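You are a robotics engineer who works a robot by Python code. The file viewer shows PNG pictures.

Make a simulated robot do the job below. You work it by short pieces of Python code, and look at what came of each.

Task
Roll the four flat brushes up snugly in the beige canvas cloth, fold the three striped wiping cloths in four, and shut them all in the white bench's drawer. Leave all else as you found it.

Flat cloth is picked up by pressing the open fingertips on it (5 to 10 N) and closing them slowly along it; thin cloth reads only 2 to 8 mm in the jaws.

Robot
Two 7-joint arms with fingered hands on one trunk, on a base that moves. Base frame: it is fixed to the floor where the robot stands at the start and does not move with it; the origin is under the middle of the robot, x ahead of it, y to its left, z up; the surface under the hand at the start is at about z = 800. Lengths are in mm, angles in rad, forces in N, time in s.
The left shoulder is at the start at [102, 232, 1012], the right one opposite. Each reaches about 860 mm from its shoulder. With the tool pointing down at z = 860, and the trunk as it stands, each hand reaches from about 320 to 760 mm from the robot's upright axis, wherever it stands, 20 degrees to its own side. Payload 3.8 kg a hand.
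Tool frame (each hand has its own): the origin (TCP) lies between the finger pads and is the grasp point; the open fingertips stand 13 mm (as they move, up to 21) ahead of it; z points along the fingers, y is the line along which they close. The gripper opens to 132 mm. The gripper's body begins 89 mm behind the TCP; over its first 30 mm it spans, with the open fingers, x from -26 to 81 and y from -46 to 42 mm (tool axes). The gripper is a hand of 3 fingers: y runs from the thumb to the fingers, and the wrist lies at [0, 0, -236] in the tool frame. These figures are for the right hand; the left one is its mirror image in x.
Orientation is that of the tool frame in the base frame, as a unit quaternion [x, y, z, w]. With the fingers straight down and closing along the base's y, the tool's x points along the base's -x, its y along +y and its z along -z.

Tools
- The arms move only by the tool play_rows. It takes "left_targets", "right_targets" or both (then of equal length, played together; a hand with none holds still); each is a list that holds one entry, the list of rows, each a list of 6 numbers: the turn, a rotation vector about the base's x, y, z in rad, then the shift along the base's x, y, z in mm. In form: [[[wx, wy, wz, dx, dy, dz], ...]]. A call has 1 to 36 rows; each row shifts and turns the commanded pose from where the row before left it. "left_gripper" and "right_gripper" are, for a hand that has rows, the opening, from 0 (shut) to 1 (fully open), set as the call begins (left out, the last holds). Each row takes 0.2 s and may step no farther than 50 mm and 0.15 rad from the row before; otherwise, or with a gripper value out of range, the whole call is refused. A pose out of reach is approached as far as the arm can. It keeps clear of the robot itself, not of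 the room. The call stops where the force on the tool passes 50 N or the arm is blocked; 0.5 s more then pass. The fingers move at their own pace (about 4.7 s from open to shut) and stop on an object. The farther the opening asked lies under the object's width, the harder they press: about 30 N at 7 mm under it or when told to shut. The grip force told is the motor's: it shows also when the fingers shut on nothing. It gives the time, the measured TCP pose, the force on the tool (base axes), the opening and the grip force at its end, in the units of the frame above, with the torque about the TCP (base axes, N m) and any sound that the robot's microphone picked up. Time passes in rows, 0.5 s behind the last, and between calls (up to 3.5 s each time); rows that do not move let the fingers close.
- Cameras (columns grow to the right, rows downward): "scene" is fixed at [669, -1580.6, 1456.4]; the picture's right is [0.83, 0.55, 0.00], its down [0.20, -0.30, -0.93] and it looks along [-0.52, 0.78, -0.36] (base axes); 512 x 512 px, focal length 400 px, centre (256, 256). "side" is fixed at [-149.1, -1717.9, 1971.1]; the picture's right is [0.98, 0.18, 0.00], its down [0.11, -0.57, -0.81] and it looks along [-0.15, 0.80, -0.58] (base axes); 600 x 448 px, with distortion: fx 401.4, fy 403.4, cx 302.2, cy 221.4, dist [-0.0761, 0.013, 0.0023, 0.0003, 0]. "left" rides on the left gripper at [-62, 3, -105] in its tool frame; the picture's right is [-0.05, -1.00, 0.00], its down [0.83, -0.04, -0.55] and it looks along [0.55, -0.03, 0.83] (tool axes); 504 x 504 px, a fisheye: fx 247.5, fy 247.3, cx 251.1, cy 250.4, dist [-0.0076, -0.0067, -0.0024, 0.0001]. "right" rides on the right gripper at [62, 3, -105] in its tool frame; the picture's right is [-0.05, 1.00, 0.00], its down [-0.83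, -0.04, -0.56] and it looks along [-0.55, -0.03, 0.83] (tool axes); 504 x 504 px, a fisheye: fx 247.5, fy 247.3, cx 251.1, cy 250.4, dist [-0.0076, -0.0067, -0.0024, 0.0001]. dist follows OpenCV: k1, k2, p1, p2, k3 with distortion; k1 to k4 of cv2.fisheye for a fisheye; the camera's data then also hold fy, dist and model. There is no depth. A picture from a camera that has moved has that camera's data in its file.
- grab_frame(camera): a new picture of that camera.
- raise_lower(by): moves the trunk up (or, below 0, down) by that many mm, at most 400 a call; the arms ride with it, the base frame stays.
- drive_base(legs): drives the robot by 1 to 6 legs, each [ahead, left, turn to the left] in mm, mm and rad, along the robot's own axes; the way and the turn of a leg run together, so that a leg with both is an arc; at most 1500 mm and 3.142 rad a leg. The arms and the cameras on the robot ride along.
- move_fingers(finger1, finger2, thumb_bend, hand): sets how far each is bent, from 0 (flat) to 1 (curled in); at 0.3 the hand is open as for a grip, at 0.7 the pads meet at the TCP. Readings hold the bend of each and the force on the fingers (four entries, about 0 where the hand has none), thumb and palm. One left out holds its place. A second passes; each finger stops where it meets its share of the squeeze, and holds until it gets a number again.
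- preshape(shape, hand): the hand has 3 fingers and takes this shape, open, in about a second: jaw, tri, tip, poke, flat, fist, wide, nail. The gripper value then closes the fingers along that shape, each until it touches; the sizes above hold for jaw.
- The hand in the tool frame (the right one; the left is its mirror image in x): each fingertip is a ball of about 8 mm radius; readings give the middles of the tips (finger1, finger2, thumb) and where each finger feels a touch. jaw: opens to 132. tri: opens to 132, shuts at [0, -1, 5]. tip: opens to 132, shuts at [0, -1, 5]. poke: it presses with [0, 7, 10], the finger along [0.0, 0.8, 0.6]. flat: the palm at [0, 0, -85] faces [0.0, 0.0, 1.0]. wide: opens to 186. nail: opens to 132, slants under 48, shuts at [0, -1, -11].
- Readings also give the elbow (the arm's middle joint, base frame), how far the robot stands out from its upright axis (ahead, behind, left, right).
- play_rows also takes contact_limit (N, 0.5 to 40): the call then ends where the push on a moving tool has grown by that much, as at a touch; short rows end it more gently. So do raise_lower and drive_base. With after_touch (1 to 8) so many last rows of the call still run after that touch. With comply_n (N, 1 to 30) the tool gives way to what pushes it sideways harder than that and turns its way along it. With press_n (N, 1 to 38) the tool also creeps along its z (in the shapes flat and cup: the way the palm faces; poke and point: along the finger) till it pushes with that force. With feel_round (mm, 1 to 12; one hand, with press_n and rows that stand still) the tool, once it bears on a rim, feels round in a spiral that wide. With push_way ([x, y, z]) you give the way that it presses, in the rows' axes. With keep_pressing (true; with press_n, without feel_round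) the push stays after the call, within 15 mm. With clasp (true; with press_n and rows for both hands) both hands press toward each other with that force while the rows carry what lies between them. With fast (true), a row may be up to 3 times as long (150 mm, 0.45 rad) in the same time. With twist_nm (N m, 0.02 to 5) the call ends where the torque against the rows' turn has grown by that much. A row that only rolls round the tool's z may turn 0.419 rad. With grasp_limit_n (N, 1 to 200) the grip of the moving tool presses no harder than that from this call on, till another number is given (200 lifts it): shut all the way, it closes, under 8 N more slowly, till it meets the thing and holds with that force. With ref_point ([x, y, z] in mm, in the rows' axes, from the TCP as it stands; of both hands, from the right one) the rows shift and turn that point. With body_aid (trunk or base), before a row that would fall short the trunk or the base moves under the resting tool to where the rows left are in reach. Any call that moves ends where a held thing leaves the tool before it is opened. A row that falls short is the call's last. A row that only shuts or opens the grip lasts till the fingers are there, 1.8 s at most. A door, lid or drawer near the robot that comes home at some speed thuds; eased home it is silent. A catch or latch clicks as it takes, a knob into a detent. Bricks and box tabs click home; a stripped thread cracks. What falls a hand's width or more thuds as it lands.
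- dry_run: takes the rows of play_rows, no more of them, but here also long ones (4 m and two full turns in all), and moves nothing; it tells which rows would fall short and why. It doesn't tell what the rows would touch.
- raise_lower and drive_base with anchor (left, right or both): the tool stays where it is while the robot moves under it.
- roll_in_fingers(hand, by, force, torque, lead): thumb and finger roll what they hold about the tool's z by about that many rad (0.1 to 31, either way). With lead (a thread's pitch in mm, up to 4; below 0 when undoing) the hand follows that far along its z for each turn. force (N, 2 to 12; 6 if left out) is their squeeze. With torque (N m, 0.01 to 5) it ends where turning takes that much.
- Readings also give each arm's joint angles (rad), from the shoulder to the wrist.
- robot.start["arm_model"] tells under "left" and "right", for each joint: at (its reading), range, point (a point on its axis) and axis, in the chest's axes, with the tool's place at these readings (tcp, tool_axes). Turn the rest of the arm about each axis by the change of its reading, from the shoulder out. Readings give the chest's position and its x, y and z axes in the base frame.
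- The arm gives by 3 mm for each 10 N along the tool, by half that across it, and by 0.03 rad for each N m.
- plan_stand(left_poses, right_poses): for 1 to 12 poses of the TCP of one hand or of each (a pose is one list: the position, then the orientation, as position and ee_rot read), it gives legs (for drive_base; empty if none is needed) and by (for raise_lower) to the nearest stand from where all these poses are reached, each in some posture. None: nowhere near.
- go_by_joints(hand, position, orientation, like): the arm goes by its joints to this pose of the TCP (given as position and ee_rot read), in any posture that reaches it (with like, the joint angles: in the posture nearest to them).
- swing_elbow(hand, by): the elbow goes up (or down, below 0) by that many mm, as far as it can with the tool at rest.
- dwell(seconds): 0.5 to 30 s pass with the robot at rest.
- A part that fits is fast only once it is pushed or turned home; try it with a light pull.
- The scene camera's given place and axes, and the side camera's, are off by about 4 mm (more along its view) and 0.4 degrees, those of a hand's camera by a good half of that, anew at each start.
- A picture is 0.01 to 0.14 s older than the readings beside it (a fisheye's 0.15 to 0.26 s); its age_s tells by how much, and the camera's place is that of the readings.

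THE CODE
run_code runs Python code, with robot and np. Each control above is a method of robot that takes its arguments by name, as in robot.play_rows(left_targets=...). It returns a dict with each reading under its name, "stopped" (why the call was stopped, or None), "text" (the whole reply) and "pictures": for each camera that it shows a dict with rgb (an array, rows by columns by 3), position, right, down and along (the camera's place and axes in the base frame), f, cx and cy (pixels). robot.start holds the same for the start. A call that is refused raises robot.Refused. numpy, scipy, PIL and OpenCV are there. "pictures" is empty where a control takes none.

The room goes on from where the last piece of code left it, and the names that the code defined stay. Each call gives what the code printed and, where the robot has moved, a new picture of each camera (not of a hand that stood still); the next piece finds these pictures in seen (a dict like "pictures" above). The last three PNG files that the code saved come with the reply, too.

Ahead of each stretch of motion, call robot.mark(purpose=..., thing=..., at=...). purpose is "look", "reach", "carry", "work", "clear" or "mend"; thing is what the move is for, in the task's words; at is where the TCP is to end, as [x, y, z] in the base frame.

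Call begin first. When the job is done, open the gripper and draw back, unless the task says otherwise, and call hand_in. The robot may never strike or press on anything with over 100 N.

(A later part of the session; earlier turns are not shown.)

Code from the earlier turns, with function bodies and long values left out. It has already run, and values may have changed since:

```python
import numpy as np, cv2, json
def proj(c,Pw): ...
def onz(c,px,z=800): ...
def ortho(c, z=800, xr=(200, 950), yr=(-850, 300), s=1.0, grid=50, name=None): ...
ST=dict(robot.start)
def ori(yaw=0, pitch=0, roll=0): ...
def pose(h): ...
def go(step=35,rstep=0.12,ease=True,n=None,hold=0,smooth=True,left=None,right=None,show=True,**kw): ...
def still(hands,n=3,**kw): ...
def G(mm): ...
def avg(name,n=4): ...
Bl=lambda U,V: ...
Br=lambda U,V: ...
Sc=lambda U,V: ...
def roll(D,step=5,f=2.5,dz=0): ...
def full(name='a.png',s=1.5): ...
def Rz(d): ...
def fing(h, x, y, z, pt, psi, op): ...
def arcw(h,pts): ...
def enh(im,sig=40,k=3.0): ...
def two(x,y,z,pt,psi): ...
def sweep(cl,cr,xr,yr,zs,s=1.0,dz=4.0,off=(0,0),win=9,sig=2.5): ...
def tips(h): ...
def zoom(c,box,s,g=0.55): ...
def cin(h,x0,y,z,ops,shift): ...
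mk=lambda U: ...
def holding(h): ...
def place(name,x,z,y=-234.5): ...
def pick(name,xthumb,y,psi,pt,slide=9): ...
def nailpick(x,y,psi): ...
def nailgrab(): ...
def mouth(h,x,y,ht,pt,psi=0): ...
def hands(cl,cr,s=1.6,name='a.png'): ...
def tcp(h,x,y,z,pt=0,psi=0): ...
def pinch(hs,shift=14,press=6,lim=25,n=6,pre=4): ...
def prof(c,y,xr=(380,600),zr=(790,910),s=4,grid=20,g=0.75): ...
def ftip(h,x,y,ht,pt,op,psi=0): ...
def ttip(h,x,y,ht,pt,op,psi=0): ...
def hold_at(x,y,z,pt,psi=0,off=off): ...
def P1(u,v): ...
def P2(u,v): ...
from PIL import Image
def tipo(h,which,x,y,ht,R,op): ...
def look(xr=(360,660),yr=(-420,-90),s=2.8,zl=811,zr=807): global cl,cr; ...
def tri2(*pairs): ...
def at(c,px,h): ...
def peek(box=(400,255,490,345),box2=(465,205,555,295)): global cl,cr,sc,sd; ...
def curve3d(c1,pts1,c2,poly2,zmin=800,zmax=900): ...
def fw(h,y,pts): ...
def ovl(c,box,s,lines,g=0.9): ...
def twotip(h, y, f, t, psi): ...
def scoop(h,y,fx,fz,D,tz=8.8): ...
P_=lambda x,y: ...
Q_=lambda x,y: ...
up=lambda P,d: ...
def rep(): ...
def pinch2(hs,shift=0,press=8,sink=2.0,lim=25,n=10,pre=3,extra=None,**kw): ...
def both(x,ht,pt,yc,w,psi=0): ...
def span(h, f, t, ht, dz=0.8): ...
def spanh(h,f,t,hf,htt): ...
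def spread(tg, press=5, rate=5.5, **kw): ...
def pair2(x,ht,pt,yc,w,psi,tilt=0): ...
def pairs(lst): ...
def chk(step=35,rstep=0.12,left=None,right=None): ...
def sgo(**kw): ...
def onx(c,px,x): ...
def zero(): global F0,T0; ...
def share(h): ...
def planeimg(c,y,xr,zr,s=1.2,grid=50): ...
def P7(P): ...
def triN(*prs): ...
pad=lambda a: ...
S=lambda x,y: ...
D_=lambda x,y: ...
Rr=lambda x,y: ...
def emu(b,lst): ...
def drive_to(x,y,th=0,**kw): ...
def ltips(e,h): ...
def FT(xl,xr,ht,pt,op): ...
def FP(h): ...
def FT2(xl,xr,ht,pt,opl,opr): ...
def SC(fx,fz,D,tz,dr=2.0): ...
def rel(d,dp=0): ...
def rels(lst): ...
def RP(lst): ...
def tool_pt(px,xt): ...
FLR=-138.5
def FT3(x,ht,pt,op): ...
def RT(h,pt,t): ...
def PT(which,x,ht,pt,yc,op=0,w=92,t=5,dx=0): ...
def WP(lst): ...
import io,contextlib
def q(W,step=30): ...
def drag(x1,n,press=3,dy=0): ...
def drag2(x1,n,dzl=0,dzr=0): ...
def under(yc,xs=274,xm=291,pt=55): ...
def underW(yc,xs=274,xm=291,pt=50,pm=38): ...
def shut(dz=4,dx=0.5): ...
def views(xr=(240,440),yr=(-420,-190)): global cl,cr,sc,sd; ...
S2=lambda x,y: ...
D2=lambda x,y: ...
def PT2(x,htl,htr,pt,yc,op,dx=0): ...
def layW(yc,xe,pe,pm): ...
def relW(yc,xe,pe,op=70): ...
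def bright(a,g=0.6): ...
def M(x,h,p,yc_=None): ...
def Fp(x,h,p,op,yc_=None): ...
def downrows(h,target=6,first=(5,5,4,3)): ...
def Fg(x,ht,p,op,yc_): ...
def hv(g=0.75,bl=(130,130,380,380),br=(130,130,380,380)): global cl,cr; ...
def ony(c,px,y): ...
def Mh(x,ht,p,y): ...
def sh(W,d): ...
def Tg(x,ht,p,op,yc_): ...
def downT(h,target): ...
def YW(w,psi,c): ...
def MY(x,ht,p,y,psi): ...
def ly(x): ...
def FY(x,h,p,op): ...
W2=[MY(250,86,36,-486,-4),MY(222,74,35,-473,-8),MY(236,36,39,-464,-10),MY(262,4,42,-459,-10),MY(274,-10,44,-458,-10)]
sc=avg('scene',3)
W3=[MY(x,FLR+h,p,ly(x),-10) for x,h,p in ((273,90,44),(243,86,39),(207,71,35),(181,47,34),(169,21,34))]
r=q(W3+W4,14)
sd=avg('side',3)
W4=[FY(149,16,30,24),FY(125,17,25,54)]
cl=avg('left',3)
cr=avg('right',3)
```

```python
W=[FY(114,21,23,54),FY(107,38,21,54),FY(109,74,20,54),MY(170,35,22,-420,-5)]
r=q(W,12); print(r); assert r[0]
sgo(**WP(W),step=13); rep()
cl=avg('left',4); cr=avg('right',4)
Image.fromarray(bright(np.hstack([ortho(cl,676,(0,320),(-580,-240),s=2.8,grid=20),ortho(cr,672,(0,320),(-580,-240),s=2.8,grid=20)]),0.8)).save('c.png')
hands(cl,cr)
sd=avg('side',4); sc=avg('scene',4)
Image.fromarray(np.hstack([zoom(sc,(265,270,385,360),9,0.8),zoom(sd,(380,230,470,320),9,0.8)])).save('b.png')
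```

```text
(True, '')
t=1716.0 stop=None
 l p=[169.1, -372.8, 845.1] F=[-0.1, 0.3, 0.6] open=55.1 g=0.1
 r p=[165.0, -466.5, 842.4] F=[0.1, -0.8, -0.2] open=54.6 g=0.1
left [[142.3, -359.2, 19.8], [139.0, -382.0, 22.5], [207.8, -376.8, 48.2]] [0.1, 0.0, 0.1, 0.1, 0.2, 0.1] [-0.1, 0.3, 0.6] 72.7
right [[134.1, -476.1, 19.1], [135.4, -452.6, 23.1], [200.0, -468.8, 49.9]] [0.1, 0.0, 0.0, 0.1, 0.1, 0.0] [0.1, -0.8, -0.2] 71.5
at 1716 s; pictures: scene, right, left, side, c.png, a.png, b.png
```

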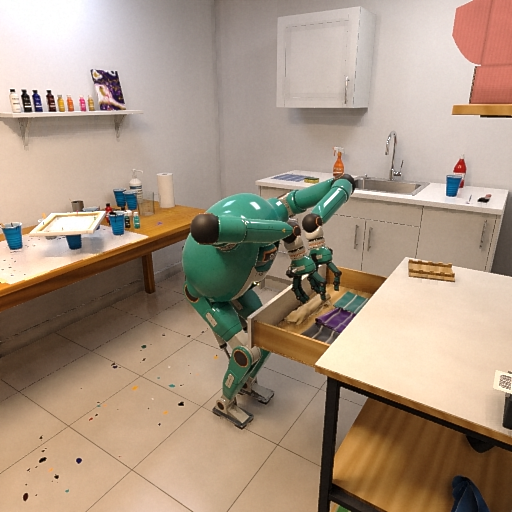

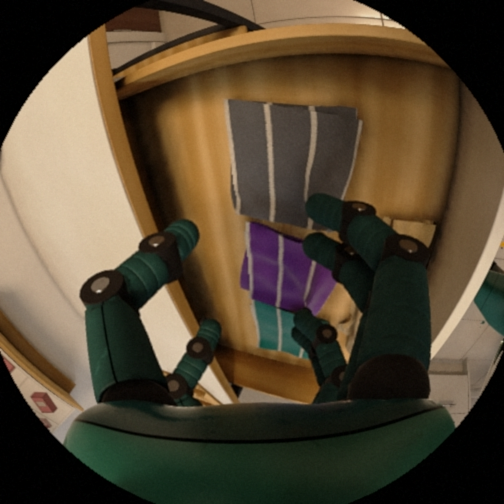

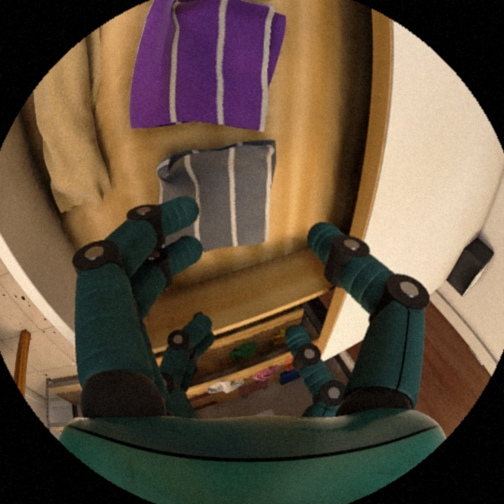

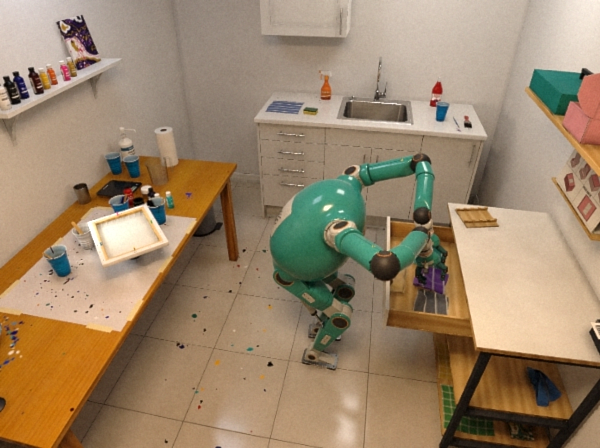

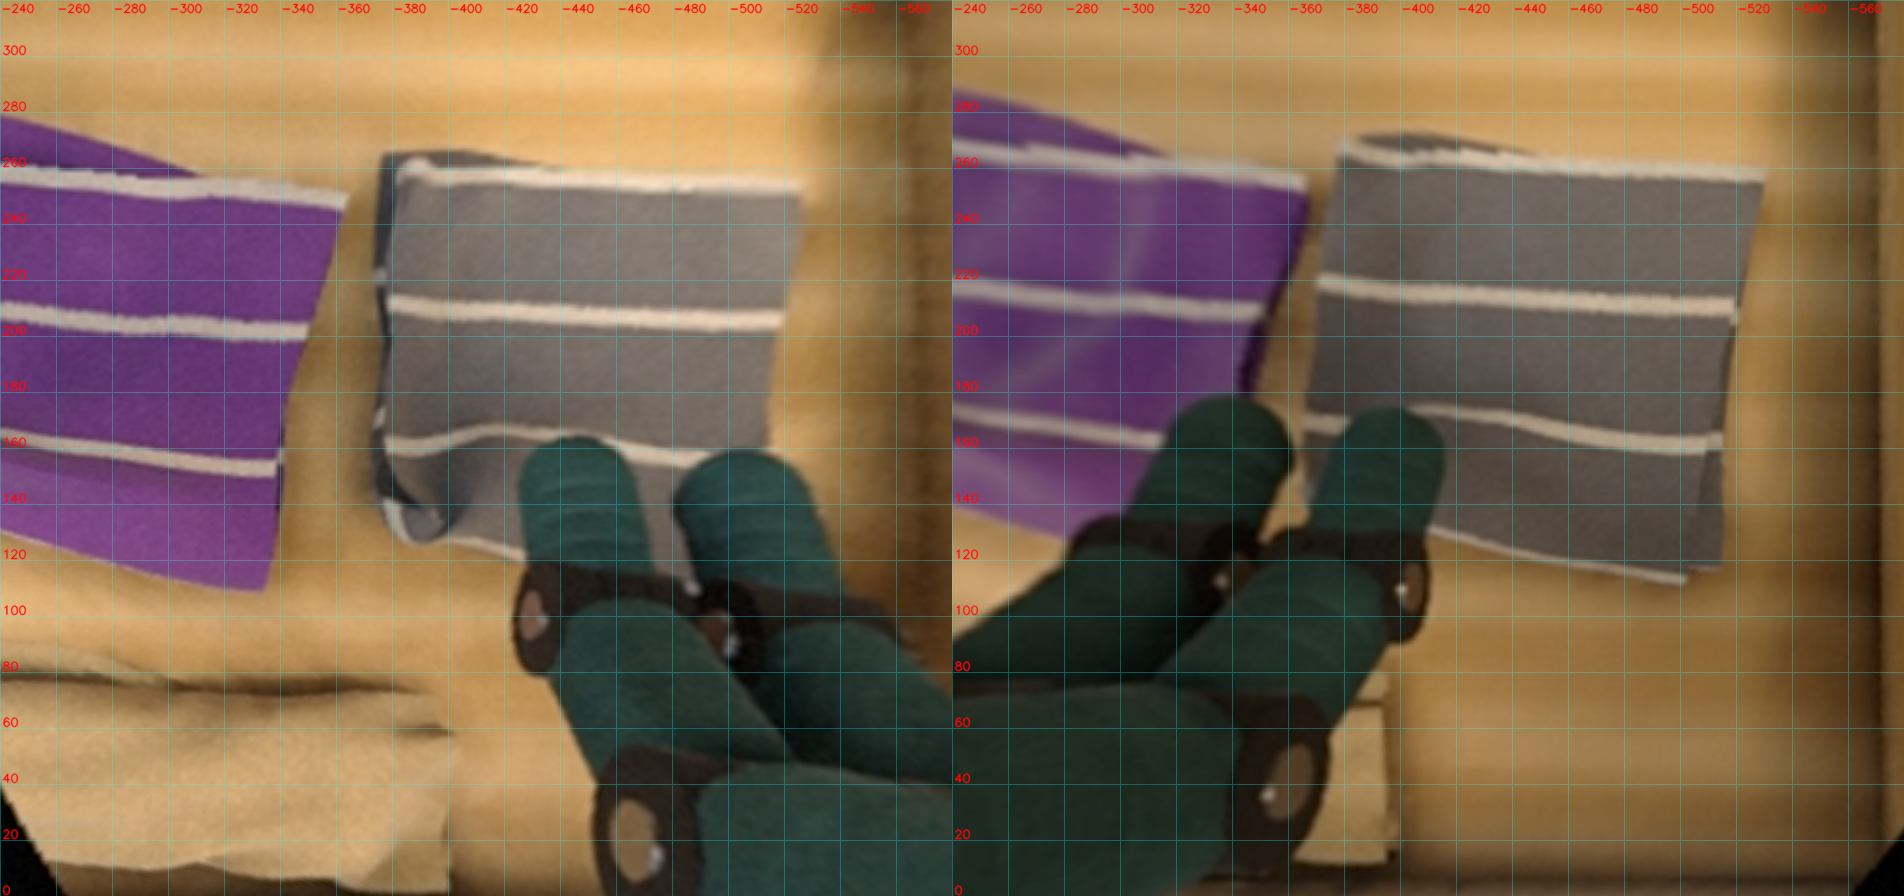

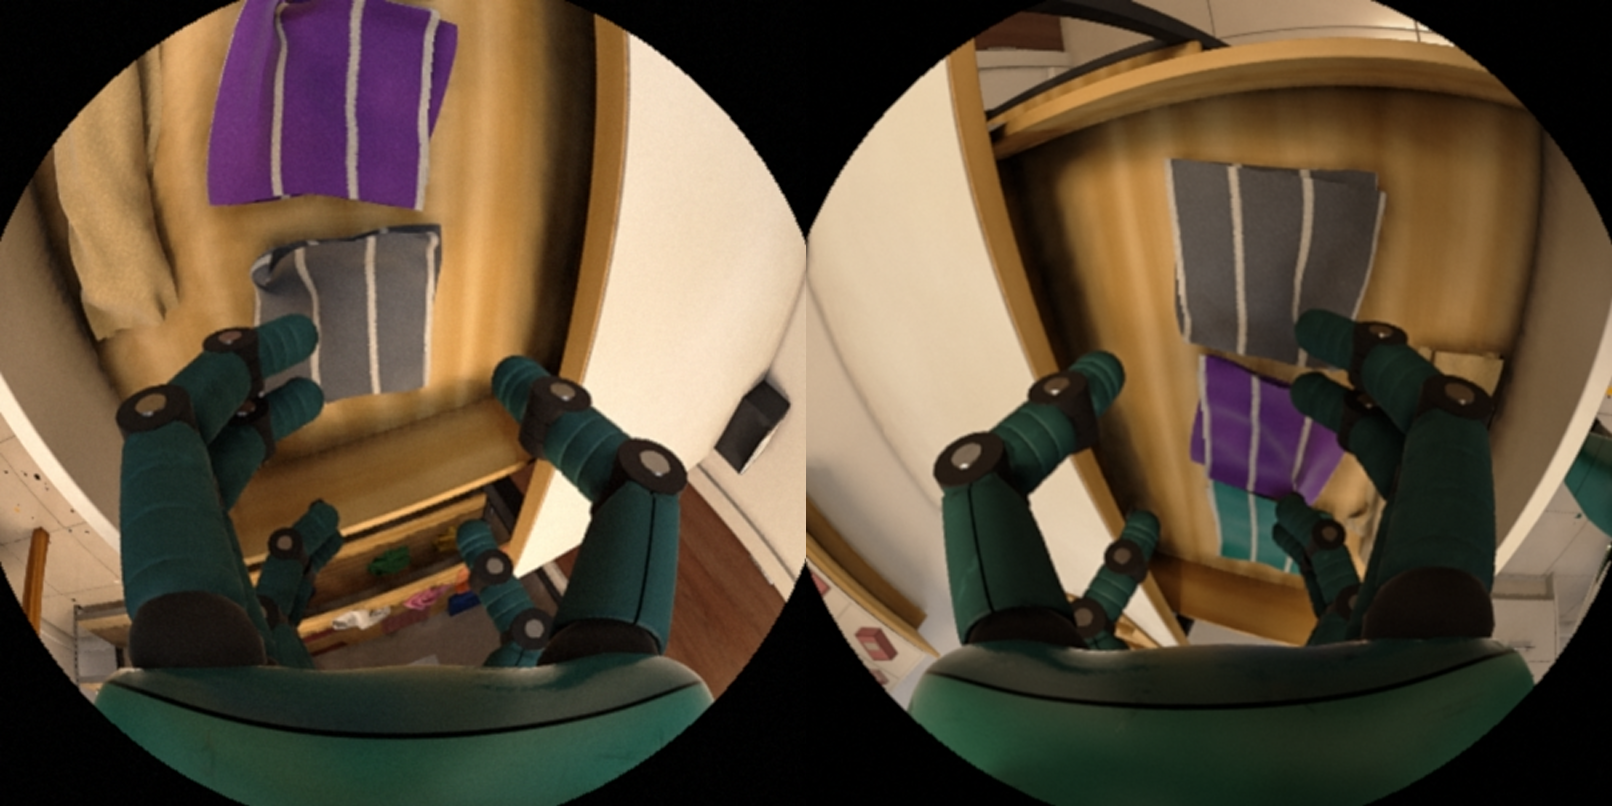

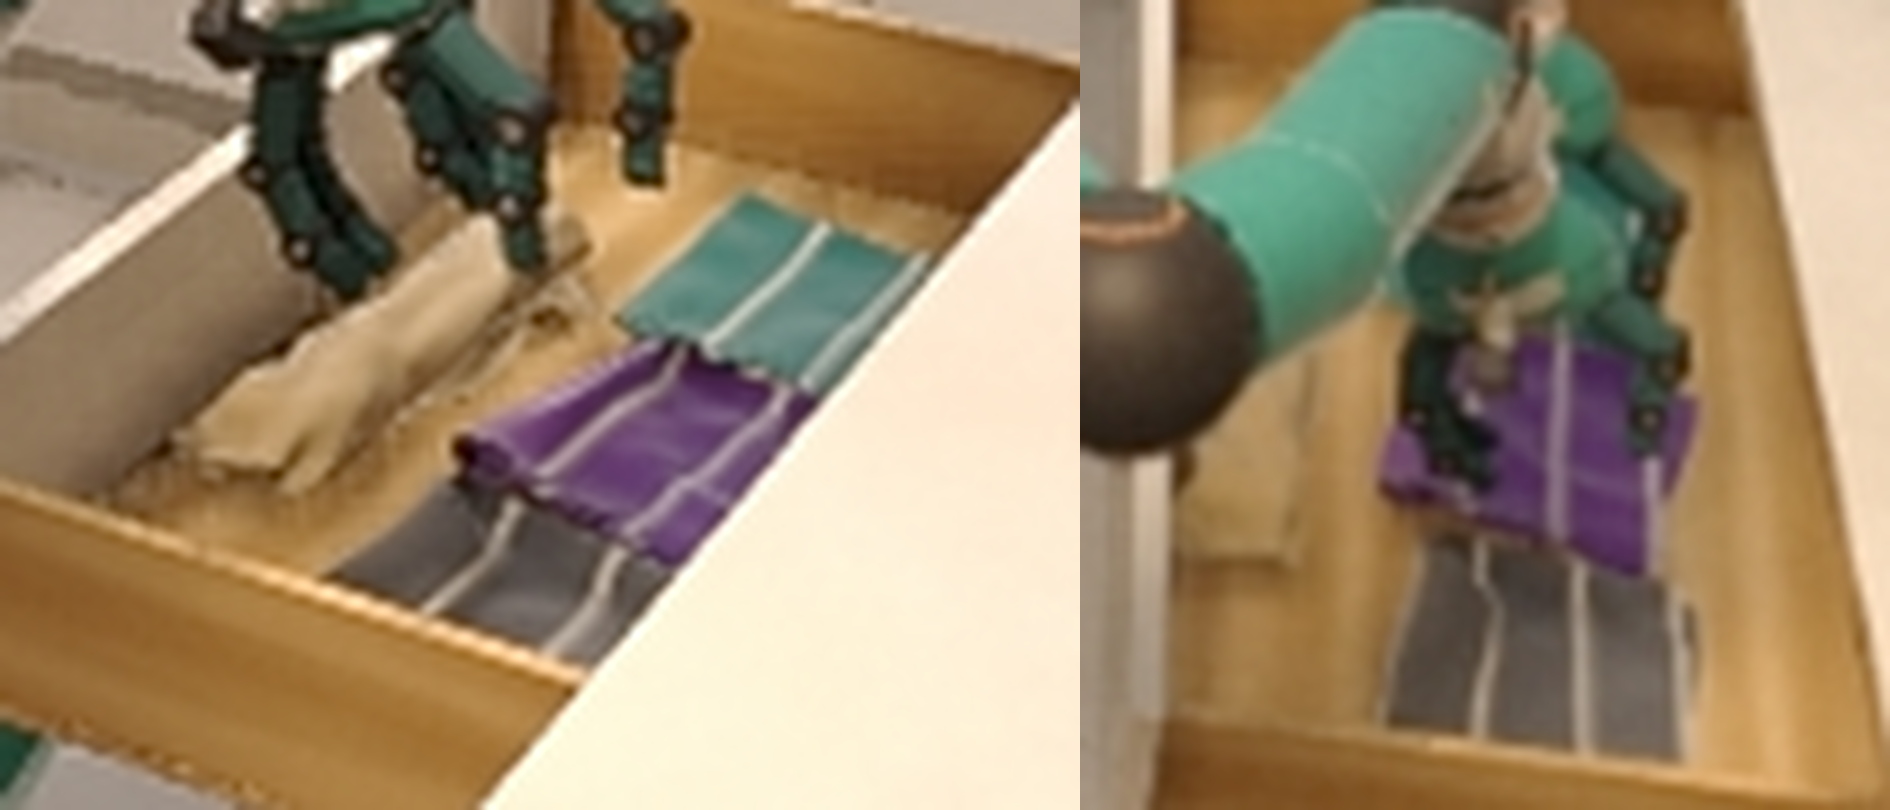

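```python
def q1(step=35,**hw):
    s=io.StringIO()
    with contextlib.redirect_stdout(s): ok=chk(step=step,**hw)
    return ok,s.getvalue()[5:200].replace('\n',' ')
R74=ori(90,74)
pl,Rl=pose('left'); pr,Rr=pose('right')
for d in (180,205,230,255):
    D=np.array([d,0,0.])
    L=[(np.array([-70,-320,830.])+D,ori(90,42)),(np.array([-112,-280,760.])+D,ori(90,64)),(np.array([-100,-270,716.])+D,R74),(np.array([-50,-270,703.])+D,R74),(np.array([130,-270,703.])+D,R74),(np.array([318,-269,703.])+D,R74)]
    Rt=[(np.array([-40,-540,880.])+D*0+np.array([d,0,0]),ori(90,22))]*len(L)
    Rt=[(pr+np.array([0,-70,35.]),Rr)]*len(L)
    print(d,q1(left=L,right=Rt,step=40))
print(ST['stands out'],ST['robot x, y, heading'])
```

```text
180 (False, "left hand would fall short: row 6, 7, 8 (row 6: the arm would meet the robot's body; short by 12.0 mm and 0.052 rad; another posture of the arm reaches the last pose; with body_aid the robot look")
205 (False, "left hand would fall short: row 7, 8 (row 7: the arm would meet the robot's body; short by 21.0 mm and 0.087 rad; another posture of the arm reaches the last pose; with body_aid the robot looks f")
230 (False, 'left hand would fall short: row 20 (row 20: the arm is stretched; short by 14.0 mm and 0.0 rad; the last pose is in reach with the trunk moved by -150.0 mm; with body_aid the robot looks for a pl')
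255 (False, 'left hand would fall short: row 19, 20 (row 19: the arm is stretched; short by 25.0 mm and 0.0 rad; the last pose is in reach with the trunk moved by -200.0 mm; with body_aid the robot looks for ')
[530.0, 290.0, 300.0, 570.0] [-305.8, -241.5, -0.004]
at 1716 s; pictures: scene, side
```

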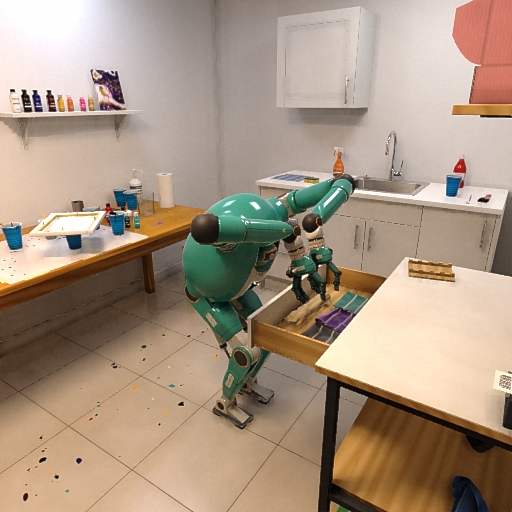

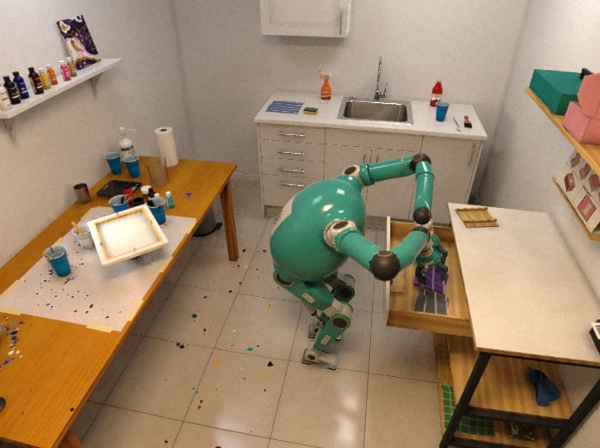

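```python
def closeW(D,p0=68):
    D=np.array(D,float)
    return [(np.array([-72,-345,825.])+D,ori(90,40)),(np.array([-104,-290,762.])+D,ori(90,58)),(np.array([-92,-272,720.])+D,ori(90,p0)),(np.array([-50,-270,703.])+D,ori(90,p0)),(np.array([130,-270,703.])+D,R74),(np.array([320,-269,703.])+D,R74)]
for d,e in ((200,60),(215,60),(200,100),(215,100),(225,100),(205,140),(225,140)):
    L=closeW((d,e,0)); Rt=[(pr+np.array([0,-70,35.]),Rr)]*len(L)
    print(d,e,q1(left=L,right=Rt,step=30))
```

```text
200 60 (False, "left hand would fall short: row 7, 8, 9 (row 7: the arm would meet the robot's body; short by 10.0 mm and 0.035 rad; another posture of the arm reaches the last pose; with body_aid the robot look")
215 60 (False, "left hand would fall short: row 8 (row 8: the arm would meet the robot's body; short by 30.0 mm and 0.105 rad; another posture of the arm reaches the last pose; with body_aid the robot looks for ")
200 100 (False, 'left hand would fall short: row 8, 9 (row 8: joint 4, 7 at its end (1 is at the shoulder); short by 11.0 mm and 0.035 rad; another posture of the arm reaches the last pose; with body_aid the robo')
215 100 (True, '')
225 100 (True, '')
205 140 (False, 'left hand would fall short: row 8, 9, 10 (row 8: joint 4 at its end (1 is at the shoulder); short by 26.0 mm and 0.087 rad; another posture of the arm reaches the last pose; with body_aid the rob')
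225 140 (False, 'left hand would fall short: row 8, 9, 10 (row 8: joint 1, 4 at its end (1 is at the shoulder); short by 10.0 mm and 0.035 rad; another posture of the arm reaches the last pose; with body_aid the ')
at 1716 s; pictures: scene, side
```

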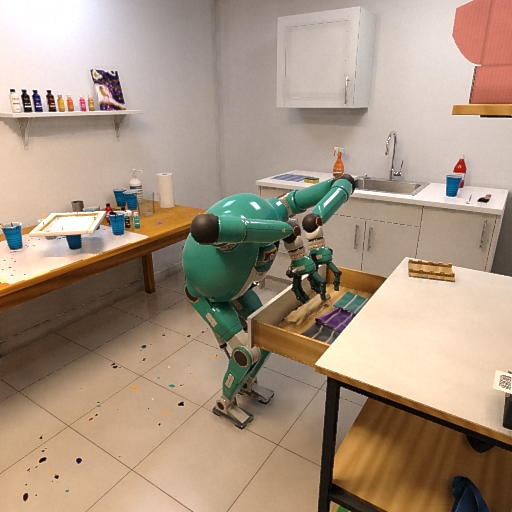

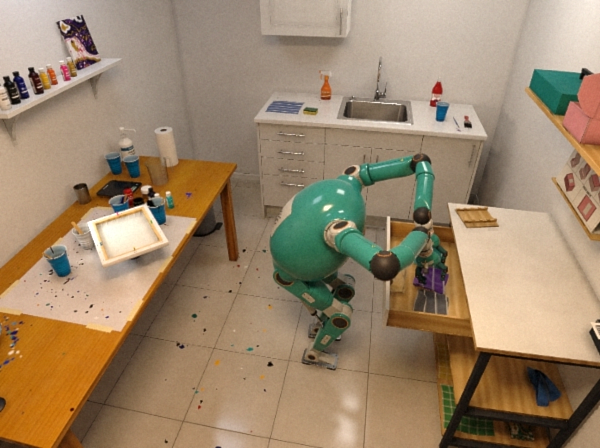

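```python
robot.mark(purpose='reach',thing="the white bench's drawer",at=[-50,-270,703])
drive_to(-529,-341,0); rep()
cl=avg('left',3); cr=avg('right',3); hands(cl,cr)
sd=avg('side',4); sc=avg('scene',4)
Image.fromarray(np.hstack([zoom(sc,(235,255,395,375),7,0.8),zoom(sd,(360,210,480,330),7,0.8)])).save('b.png')
```

```text
t=1718.0 stop=None
 l p=[-49.3, -472.2, 845.9] F=[-0.4, 0.0, 0.5] open=55.1 g=0.1
 r p=[-52.9, -565.5, 842.3] F=[0.1, -0.6, 0.0] open=54.6 g=0.0
[-530.0, -343.9, 0.005]
left [[-76.0, -458.7, 20.5], [-79.3, -481.5, 23.1], [-10.6, -476.0, 49.2]] [0.0, 0.0, 0.1, 0.0, 0.0, 0.0] [-0.4, 0.0, 0.5] 72.7
right [[-83.7, -575.2, 19.0], [-82.5, -551.7, 22.9], [-17.9, -567.7, 49.9]] [0.1, 0.1, 0.1, 0.0, 0.1, 0.0] [0.1, -0.6, 0.0] 71.5
at 1718 s; pictures: scene, right, left, side, a.png, b.png
```

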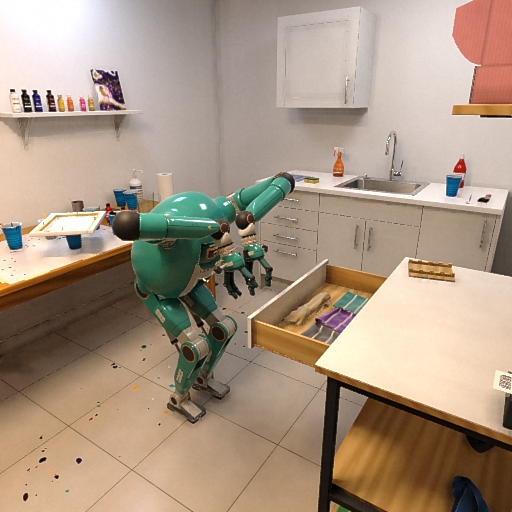

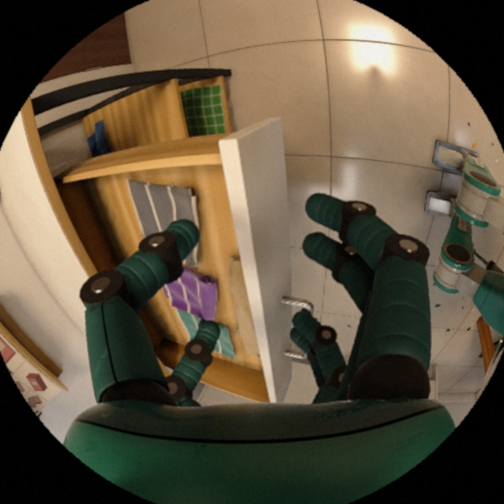

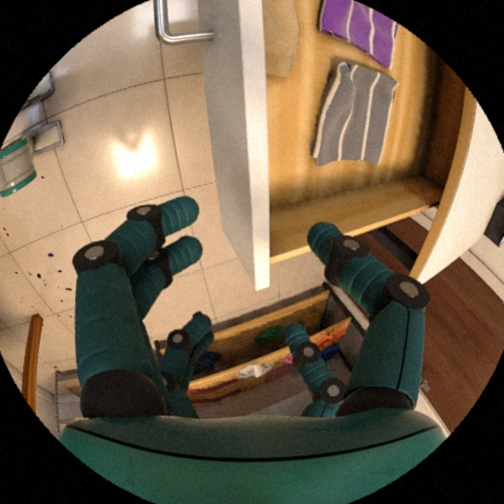

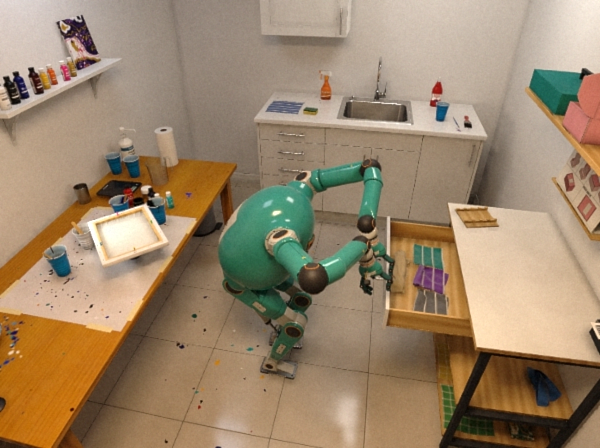

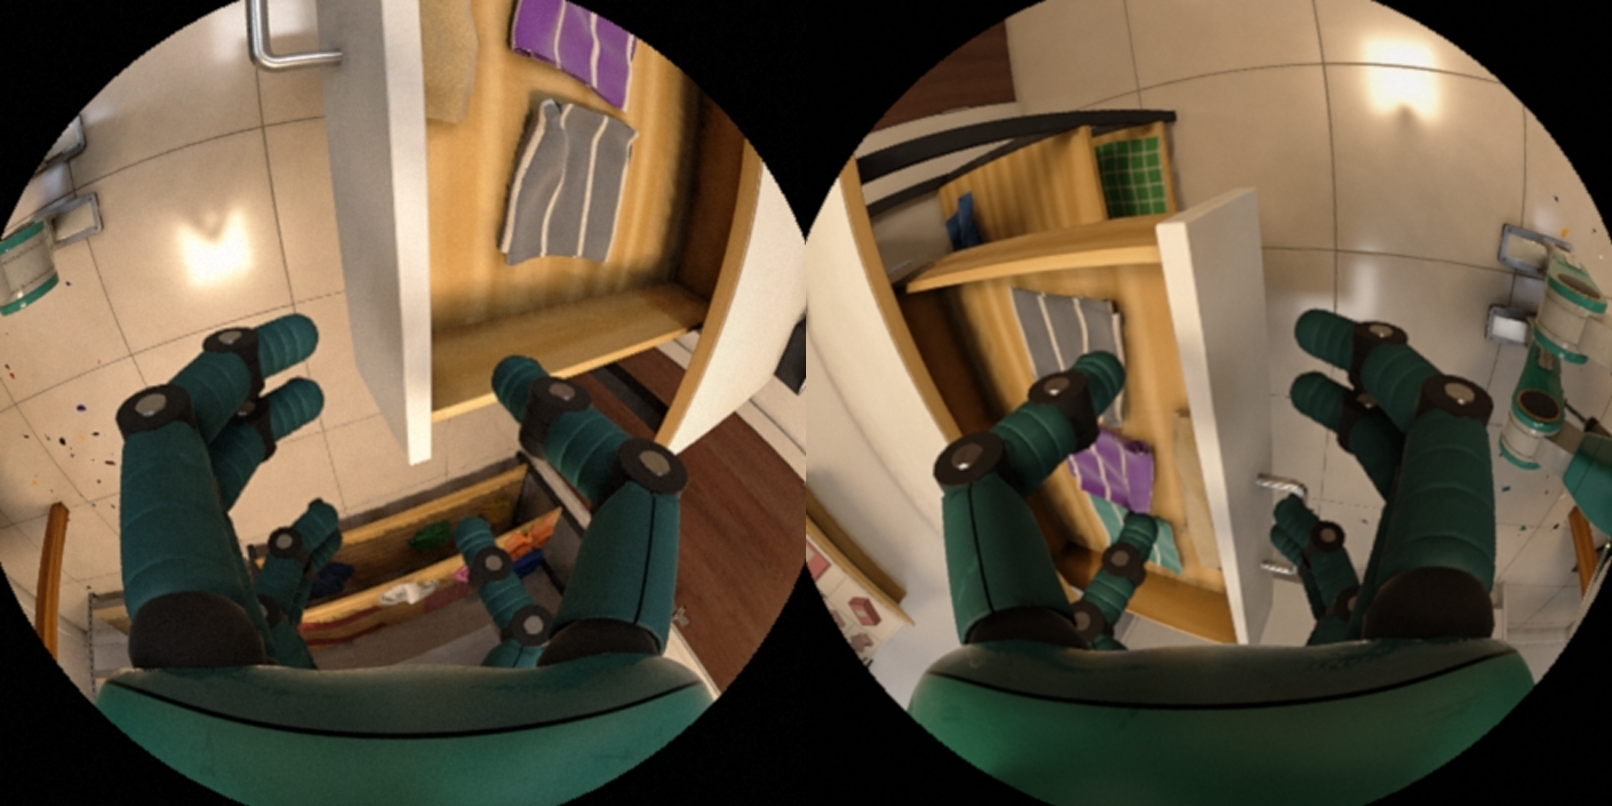

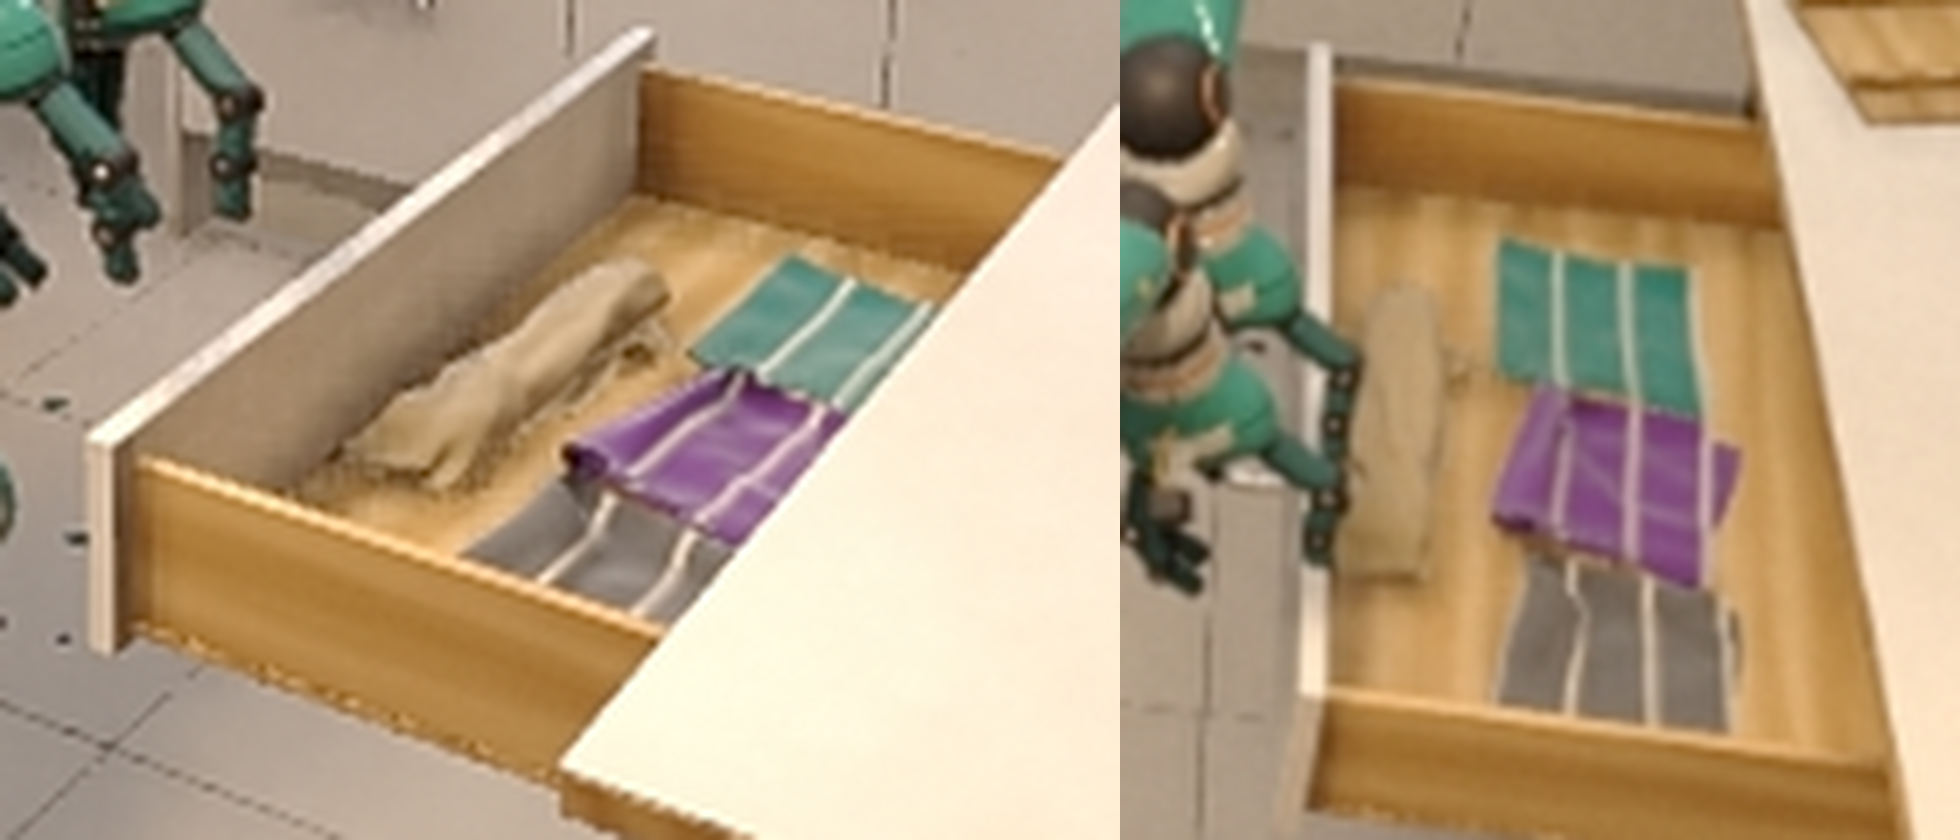

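```python
print(onz(cl,(163,38),704).round(0),onz(cl,(160,10),704).round(0))
L=closeW((0,0,0)); L[0]=(np.array([-76,-385,826.]),ori(90,38))
r=q1(left=L,step=30); print(r); assert r[0]
sgo(left=L[:3],step=30,left_gripper=G(44),grasp_limit_n=40); rep()
cl=avg('left',3); Image.fromarray(zoom(cl,(60,20,460,420),2.4,0.8)).save('a.png')
for P in ([-56,-270,704],[-56,-200,704],[-56,-340,704],[-17,-270,776]): print(P,proj(cl,np.array(P,float)).round(0))
```

```text
[ -68. -351.  704.] [ -69. -321.  704.]
(True, '')
t=1720.7 stop=None
 l p=[-91.8, -272.2, 719.2] F=[0.3, -0.1, 0.4] open=44.4 g=0.0
 r p=[-52.9, -565.6, 842.2] F=[0.2, -0.7, -0.1] open=54.6 g=0.0
left [[-95.1, -260.5, -117.0], [-95.9, -285.4, -117.4], [-72.5, -272.2, -60.3]] [0.1, 0.1, 0.0, 0.0, 0.1, 0.0] [0.3, -0.1, 0.4] 61.3
right [[-83.8, -575.3, 18.9], [-82.6, -551.8, 22.8], [-17.9, -567.8, 49.7]] [0.1, 0.0, 0.0, 0.0, 0.0, 0.0] [0.2, -0.7, -0.1] 71.5
[-56, -270, 704] [250. 204.]
[-56, -200, 704] [256.  90.]
[-56, -340, 704] [245. 287.]
[-17, -270, 776] [363. 207.]
at 1721 s; pictures: scene, left, side, a.png
```

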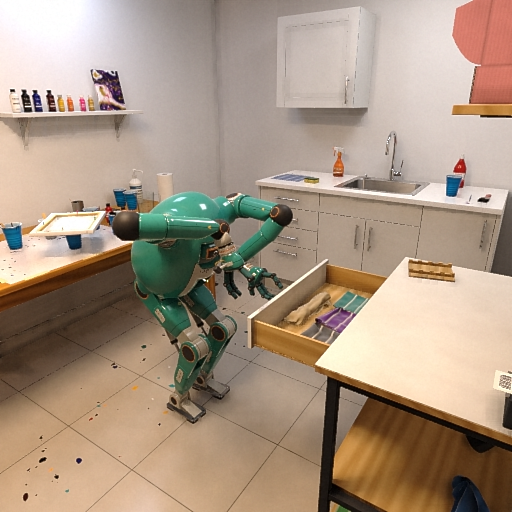

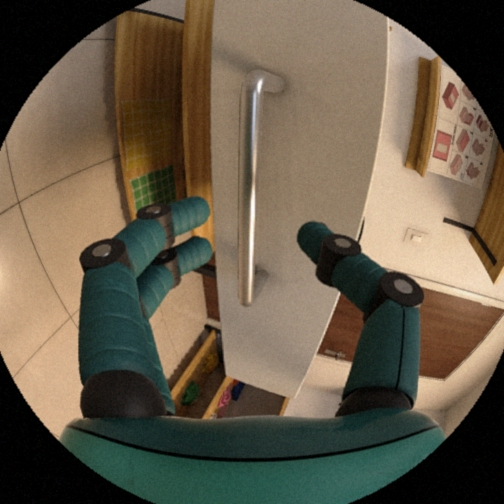

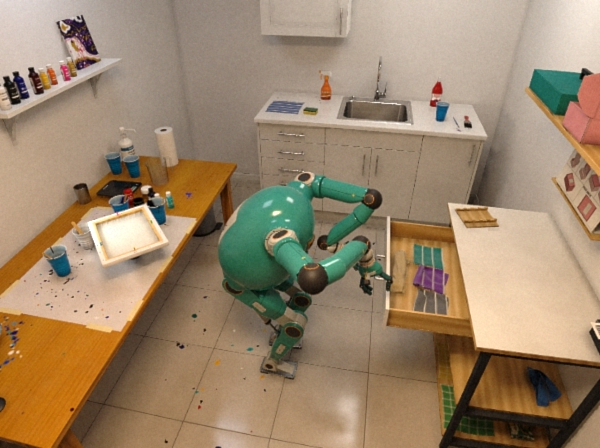

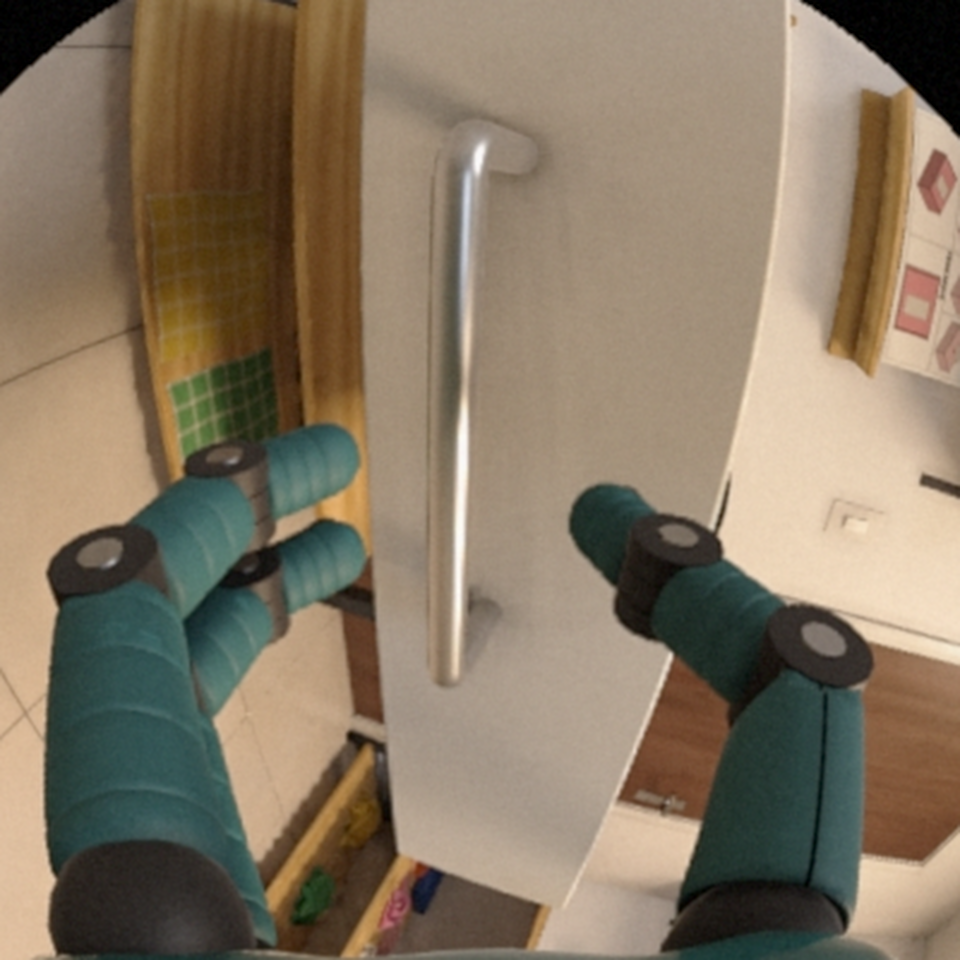

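```python
sgo(left=[(np.array([-55,-271,704.]),ori(90,68))],step=14)
still('left',7,left_gripper=0,grasp_limit_n=40); rep(); print(ST['left_touch'],ST['left_wrist_torque'])
cl=avg('left',2); Image.fromarray(zoom(cl,(100,60,420,380),3,0.8)).save('a.png')
```

```text
t=1721.9 stop=None
 l p=[-54.8, -270.8, 704.6] F=[0.1, 0.1, 0.6] open=44.4 g=0.1
 r p=[-52.8, -565.6, 842.1] F=[0.1, -0.7, -0.2] open=54.6 g=0.1
t=1725.1 stop=None
 l p=[-50.3, -270.7, 703.7] F=[10.7, -0.7, 0.5] open=0.0 g=30.5
 r p=[-52.2, -565.5, 841.9] F=[0.2, -0.6, -0.1] open=54.6 g=0.0
left [[-46.2, -258.4, -106.3], [-46.2, -282.3, -107.9], [-45.2, -270.8, -100.7]] [11.6, 10.1, 0.0, 0.0, 21.1, 0.0] [10.7, -0.7, 0.5] 6.3
right [[-83.1, -575.1, 18.6], [-81.8, -551.6, 22.6], [-17.2, -567.8, 49.4]] [0.1, 0.0, 0.1, 0.1, 0.0, 0.1] [0.2, -0.6, -0.1] 71.5
[[-8.8, 5.9, -2.6], [7.8, 4.5, -3.1], [0.2, 0.7, -4.7]] [-0.03, 0.12, 0.06]
at 1725 s; pictures: scene, left, side, a.png
```

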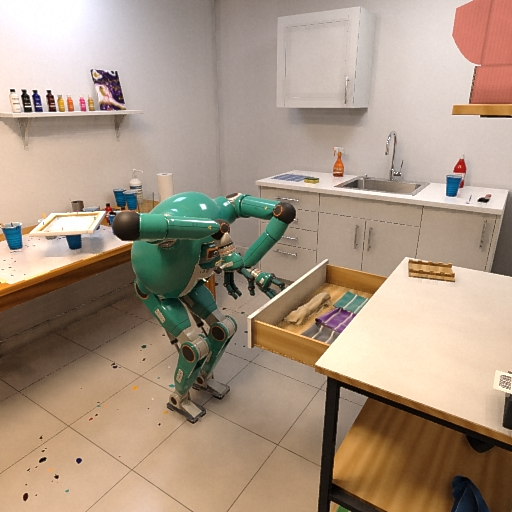

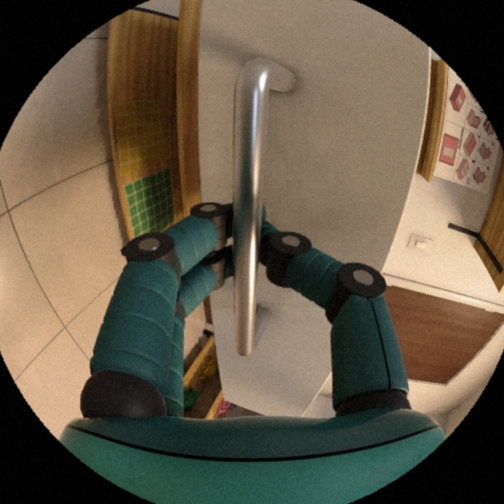

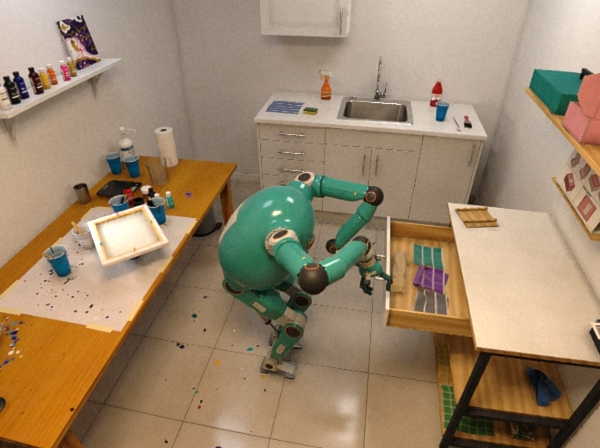

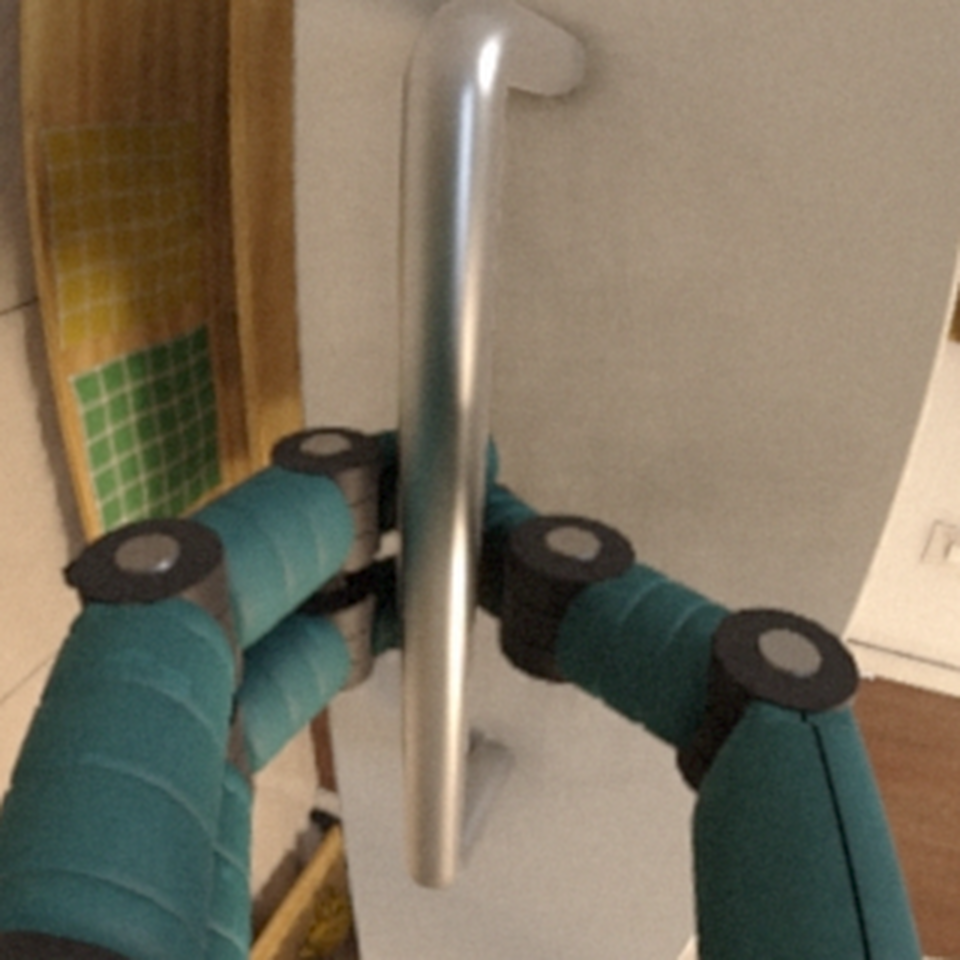

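```python
L=[(np.array([60,-270.3,703.3]),ori(90,71)),(np.array([190,-269.7,703.]),R74),(np.array([282,-269.2,702.6]),R74)]
r=q1(left=L+[(np.array([338,-269,702.5]),R74)],step=20); print(r)
assert q1(left=L,step=20)[0]
robot.mark(purpose='work',thing="the white bench's drawer",at=[328,-269,702])
go(left=L,step=18); rep(); print(ST['left_touch'],[l for l in ST['text'].split('\n') if 'sound' in l or 'stop' in l])
cl=avg('left',2); Image.fromarray(zoom(cl,(60,20,460,420),2.4,0.7)).save('a.png')
```

```text
(True, '')
t=1729.6 stop=None
 l p=[272.7, -268.7, 702.8] F=[-11.3, 2.0, 2.9] open=0.0 g=18.3
 r p=[-53.9, -565.6, 842.8] F=[0.1, -0.6, -0.2] open=54.4 g=0.2
left [[278.6, -256.9, -105.4], [278.6, -280.2, -109.0], [277.6, -268.8, -101.4]] [0.0, 5.9, 0.0, 0.0, 0.0, 0.1] [-11.3, 2.0, 2.9] 5.2
right [[-84.7, -575.3, 19.5], [-83.5, -551.8, 23.4], [-18.9, -567.8, 50.4]] [0.0, 0.1, 0.1, 0.0, 0.0, 0.0] [0.1, -0.6, -0.2] 71.5
[None, [7.4, 1.4, 8.5], None] []
at 1730 s; pictures: scene, left, side, a.png
```

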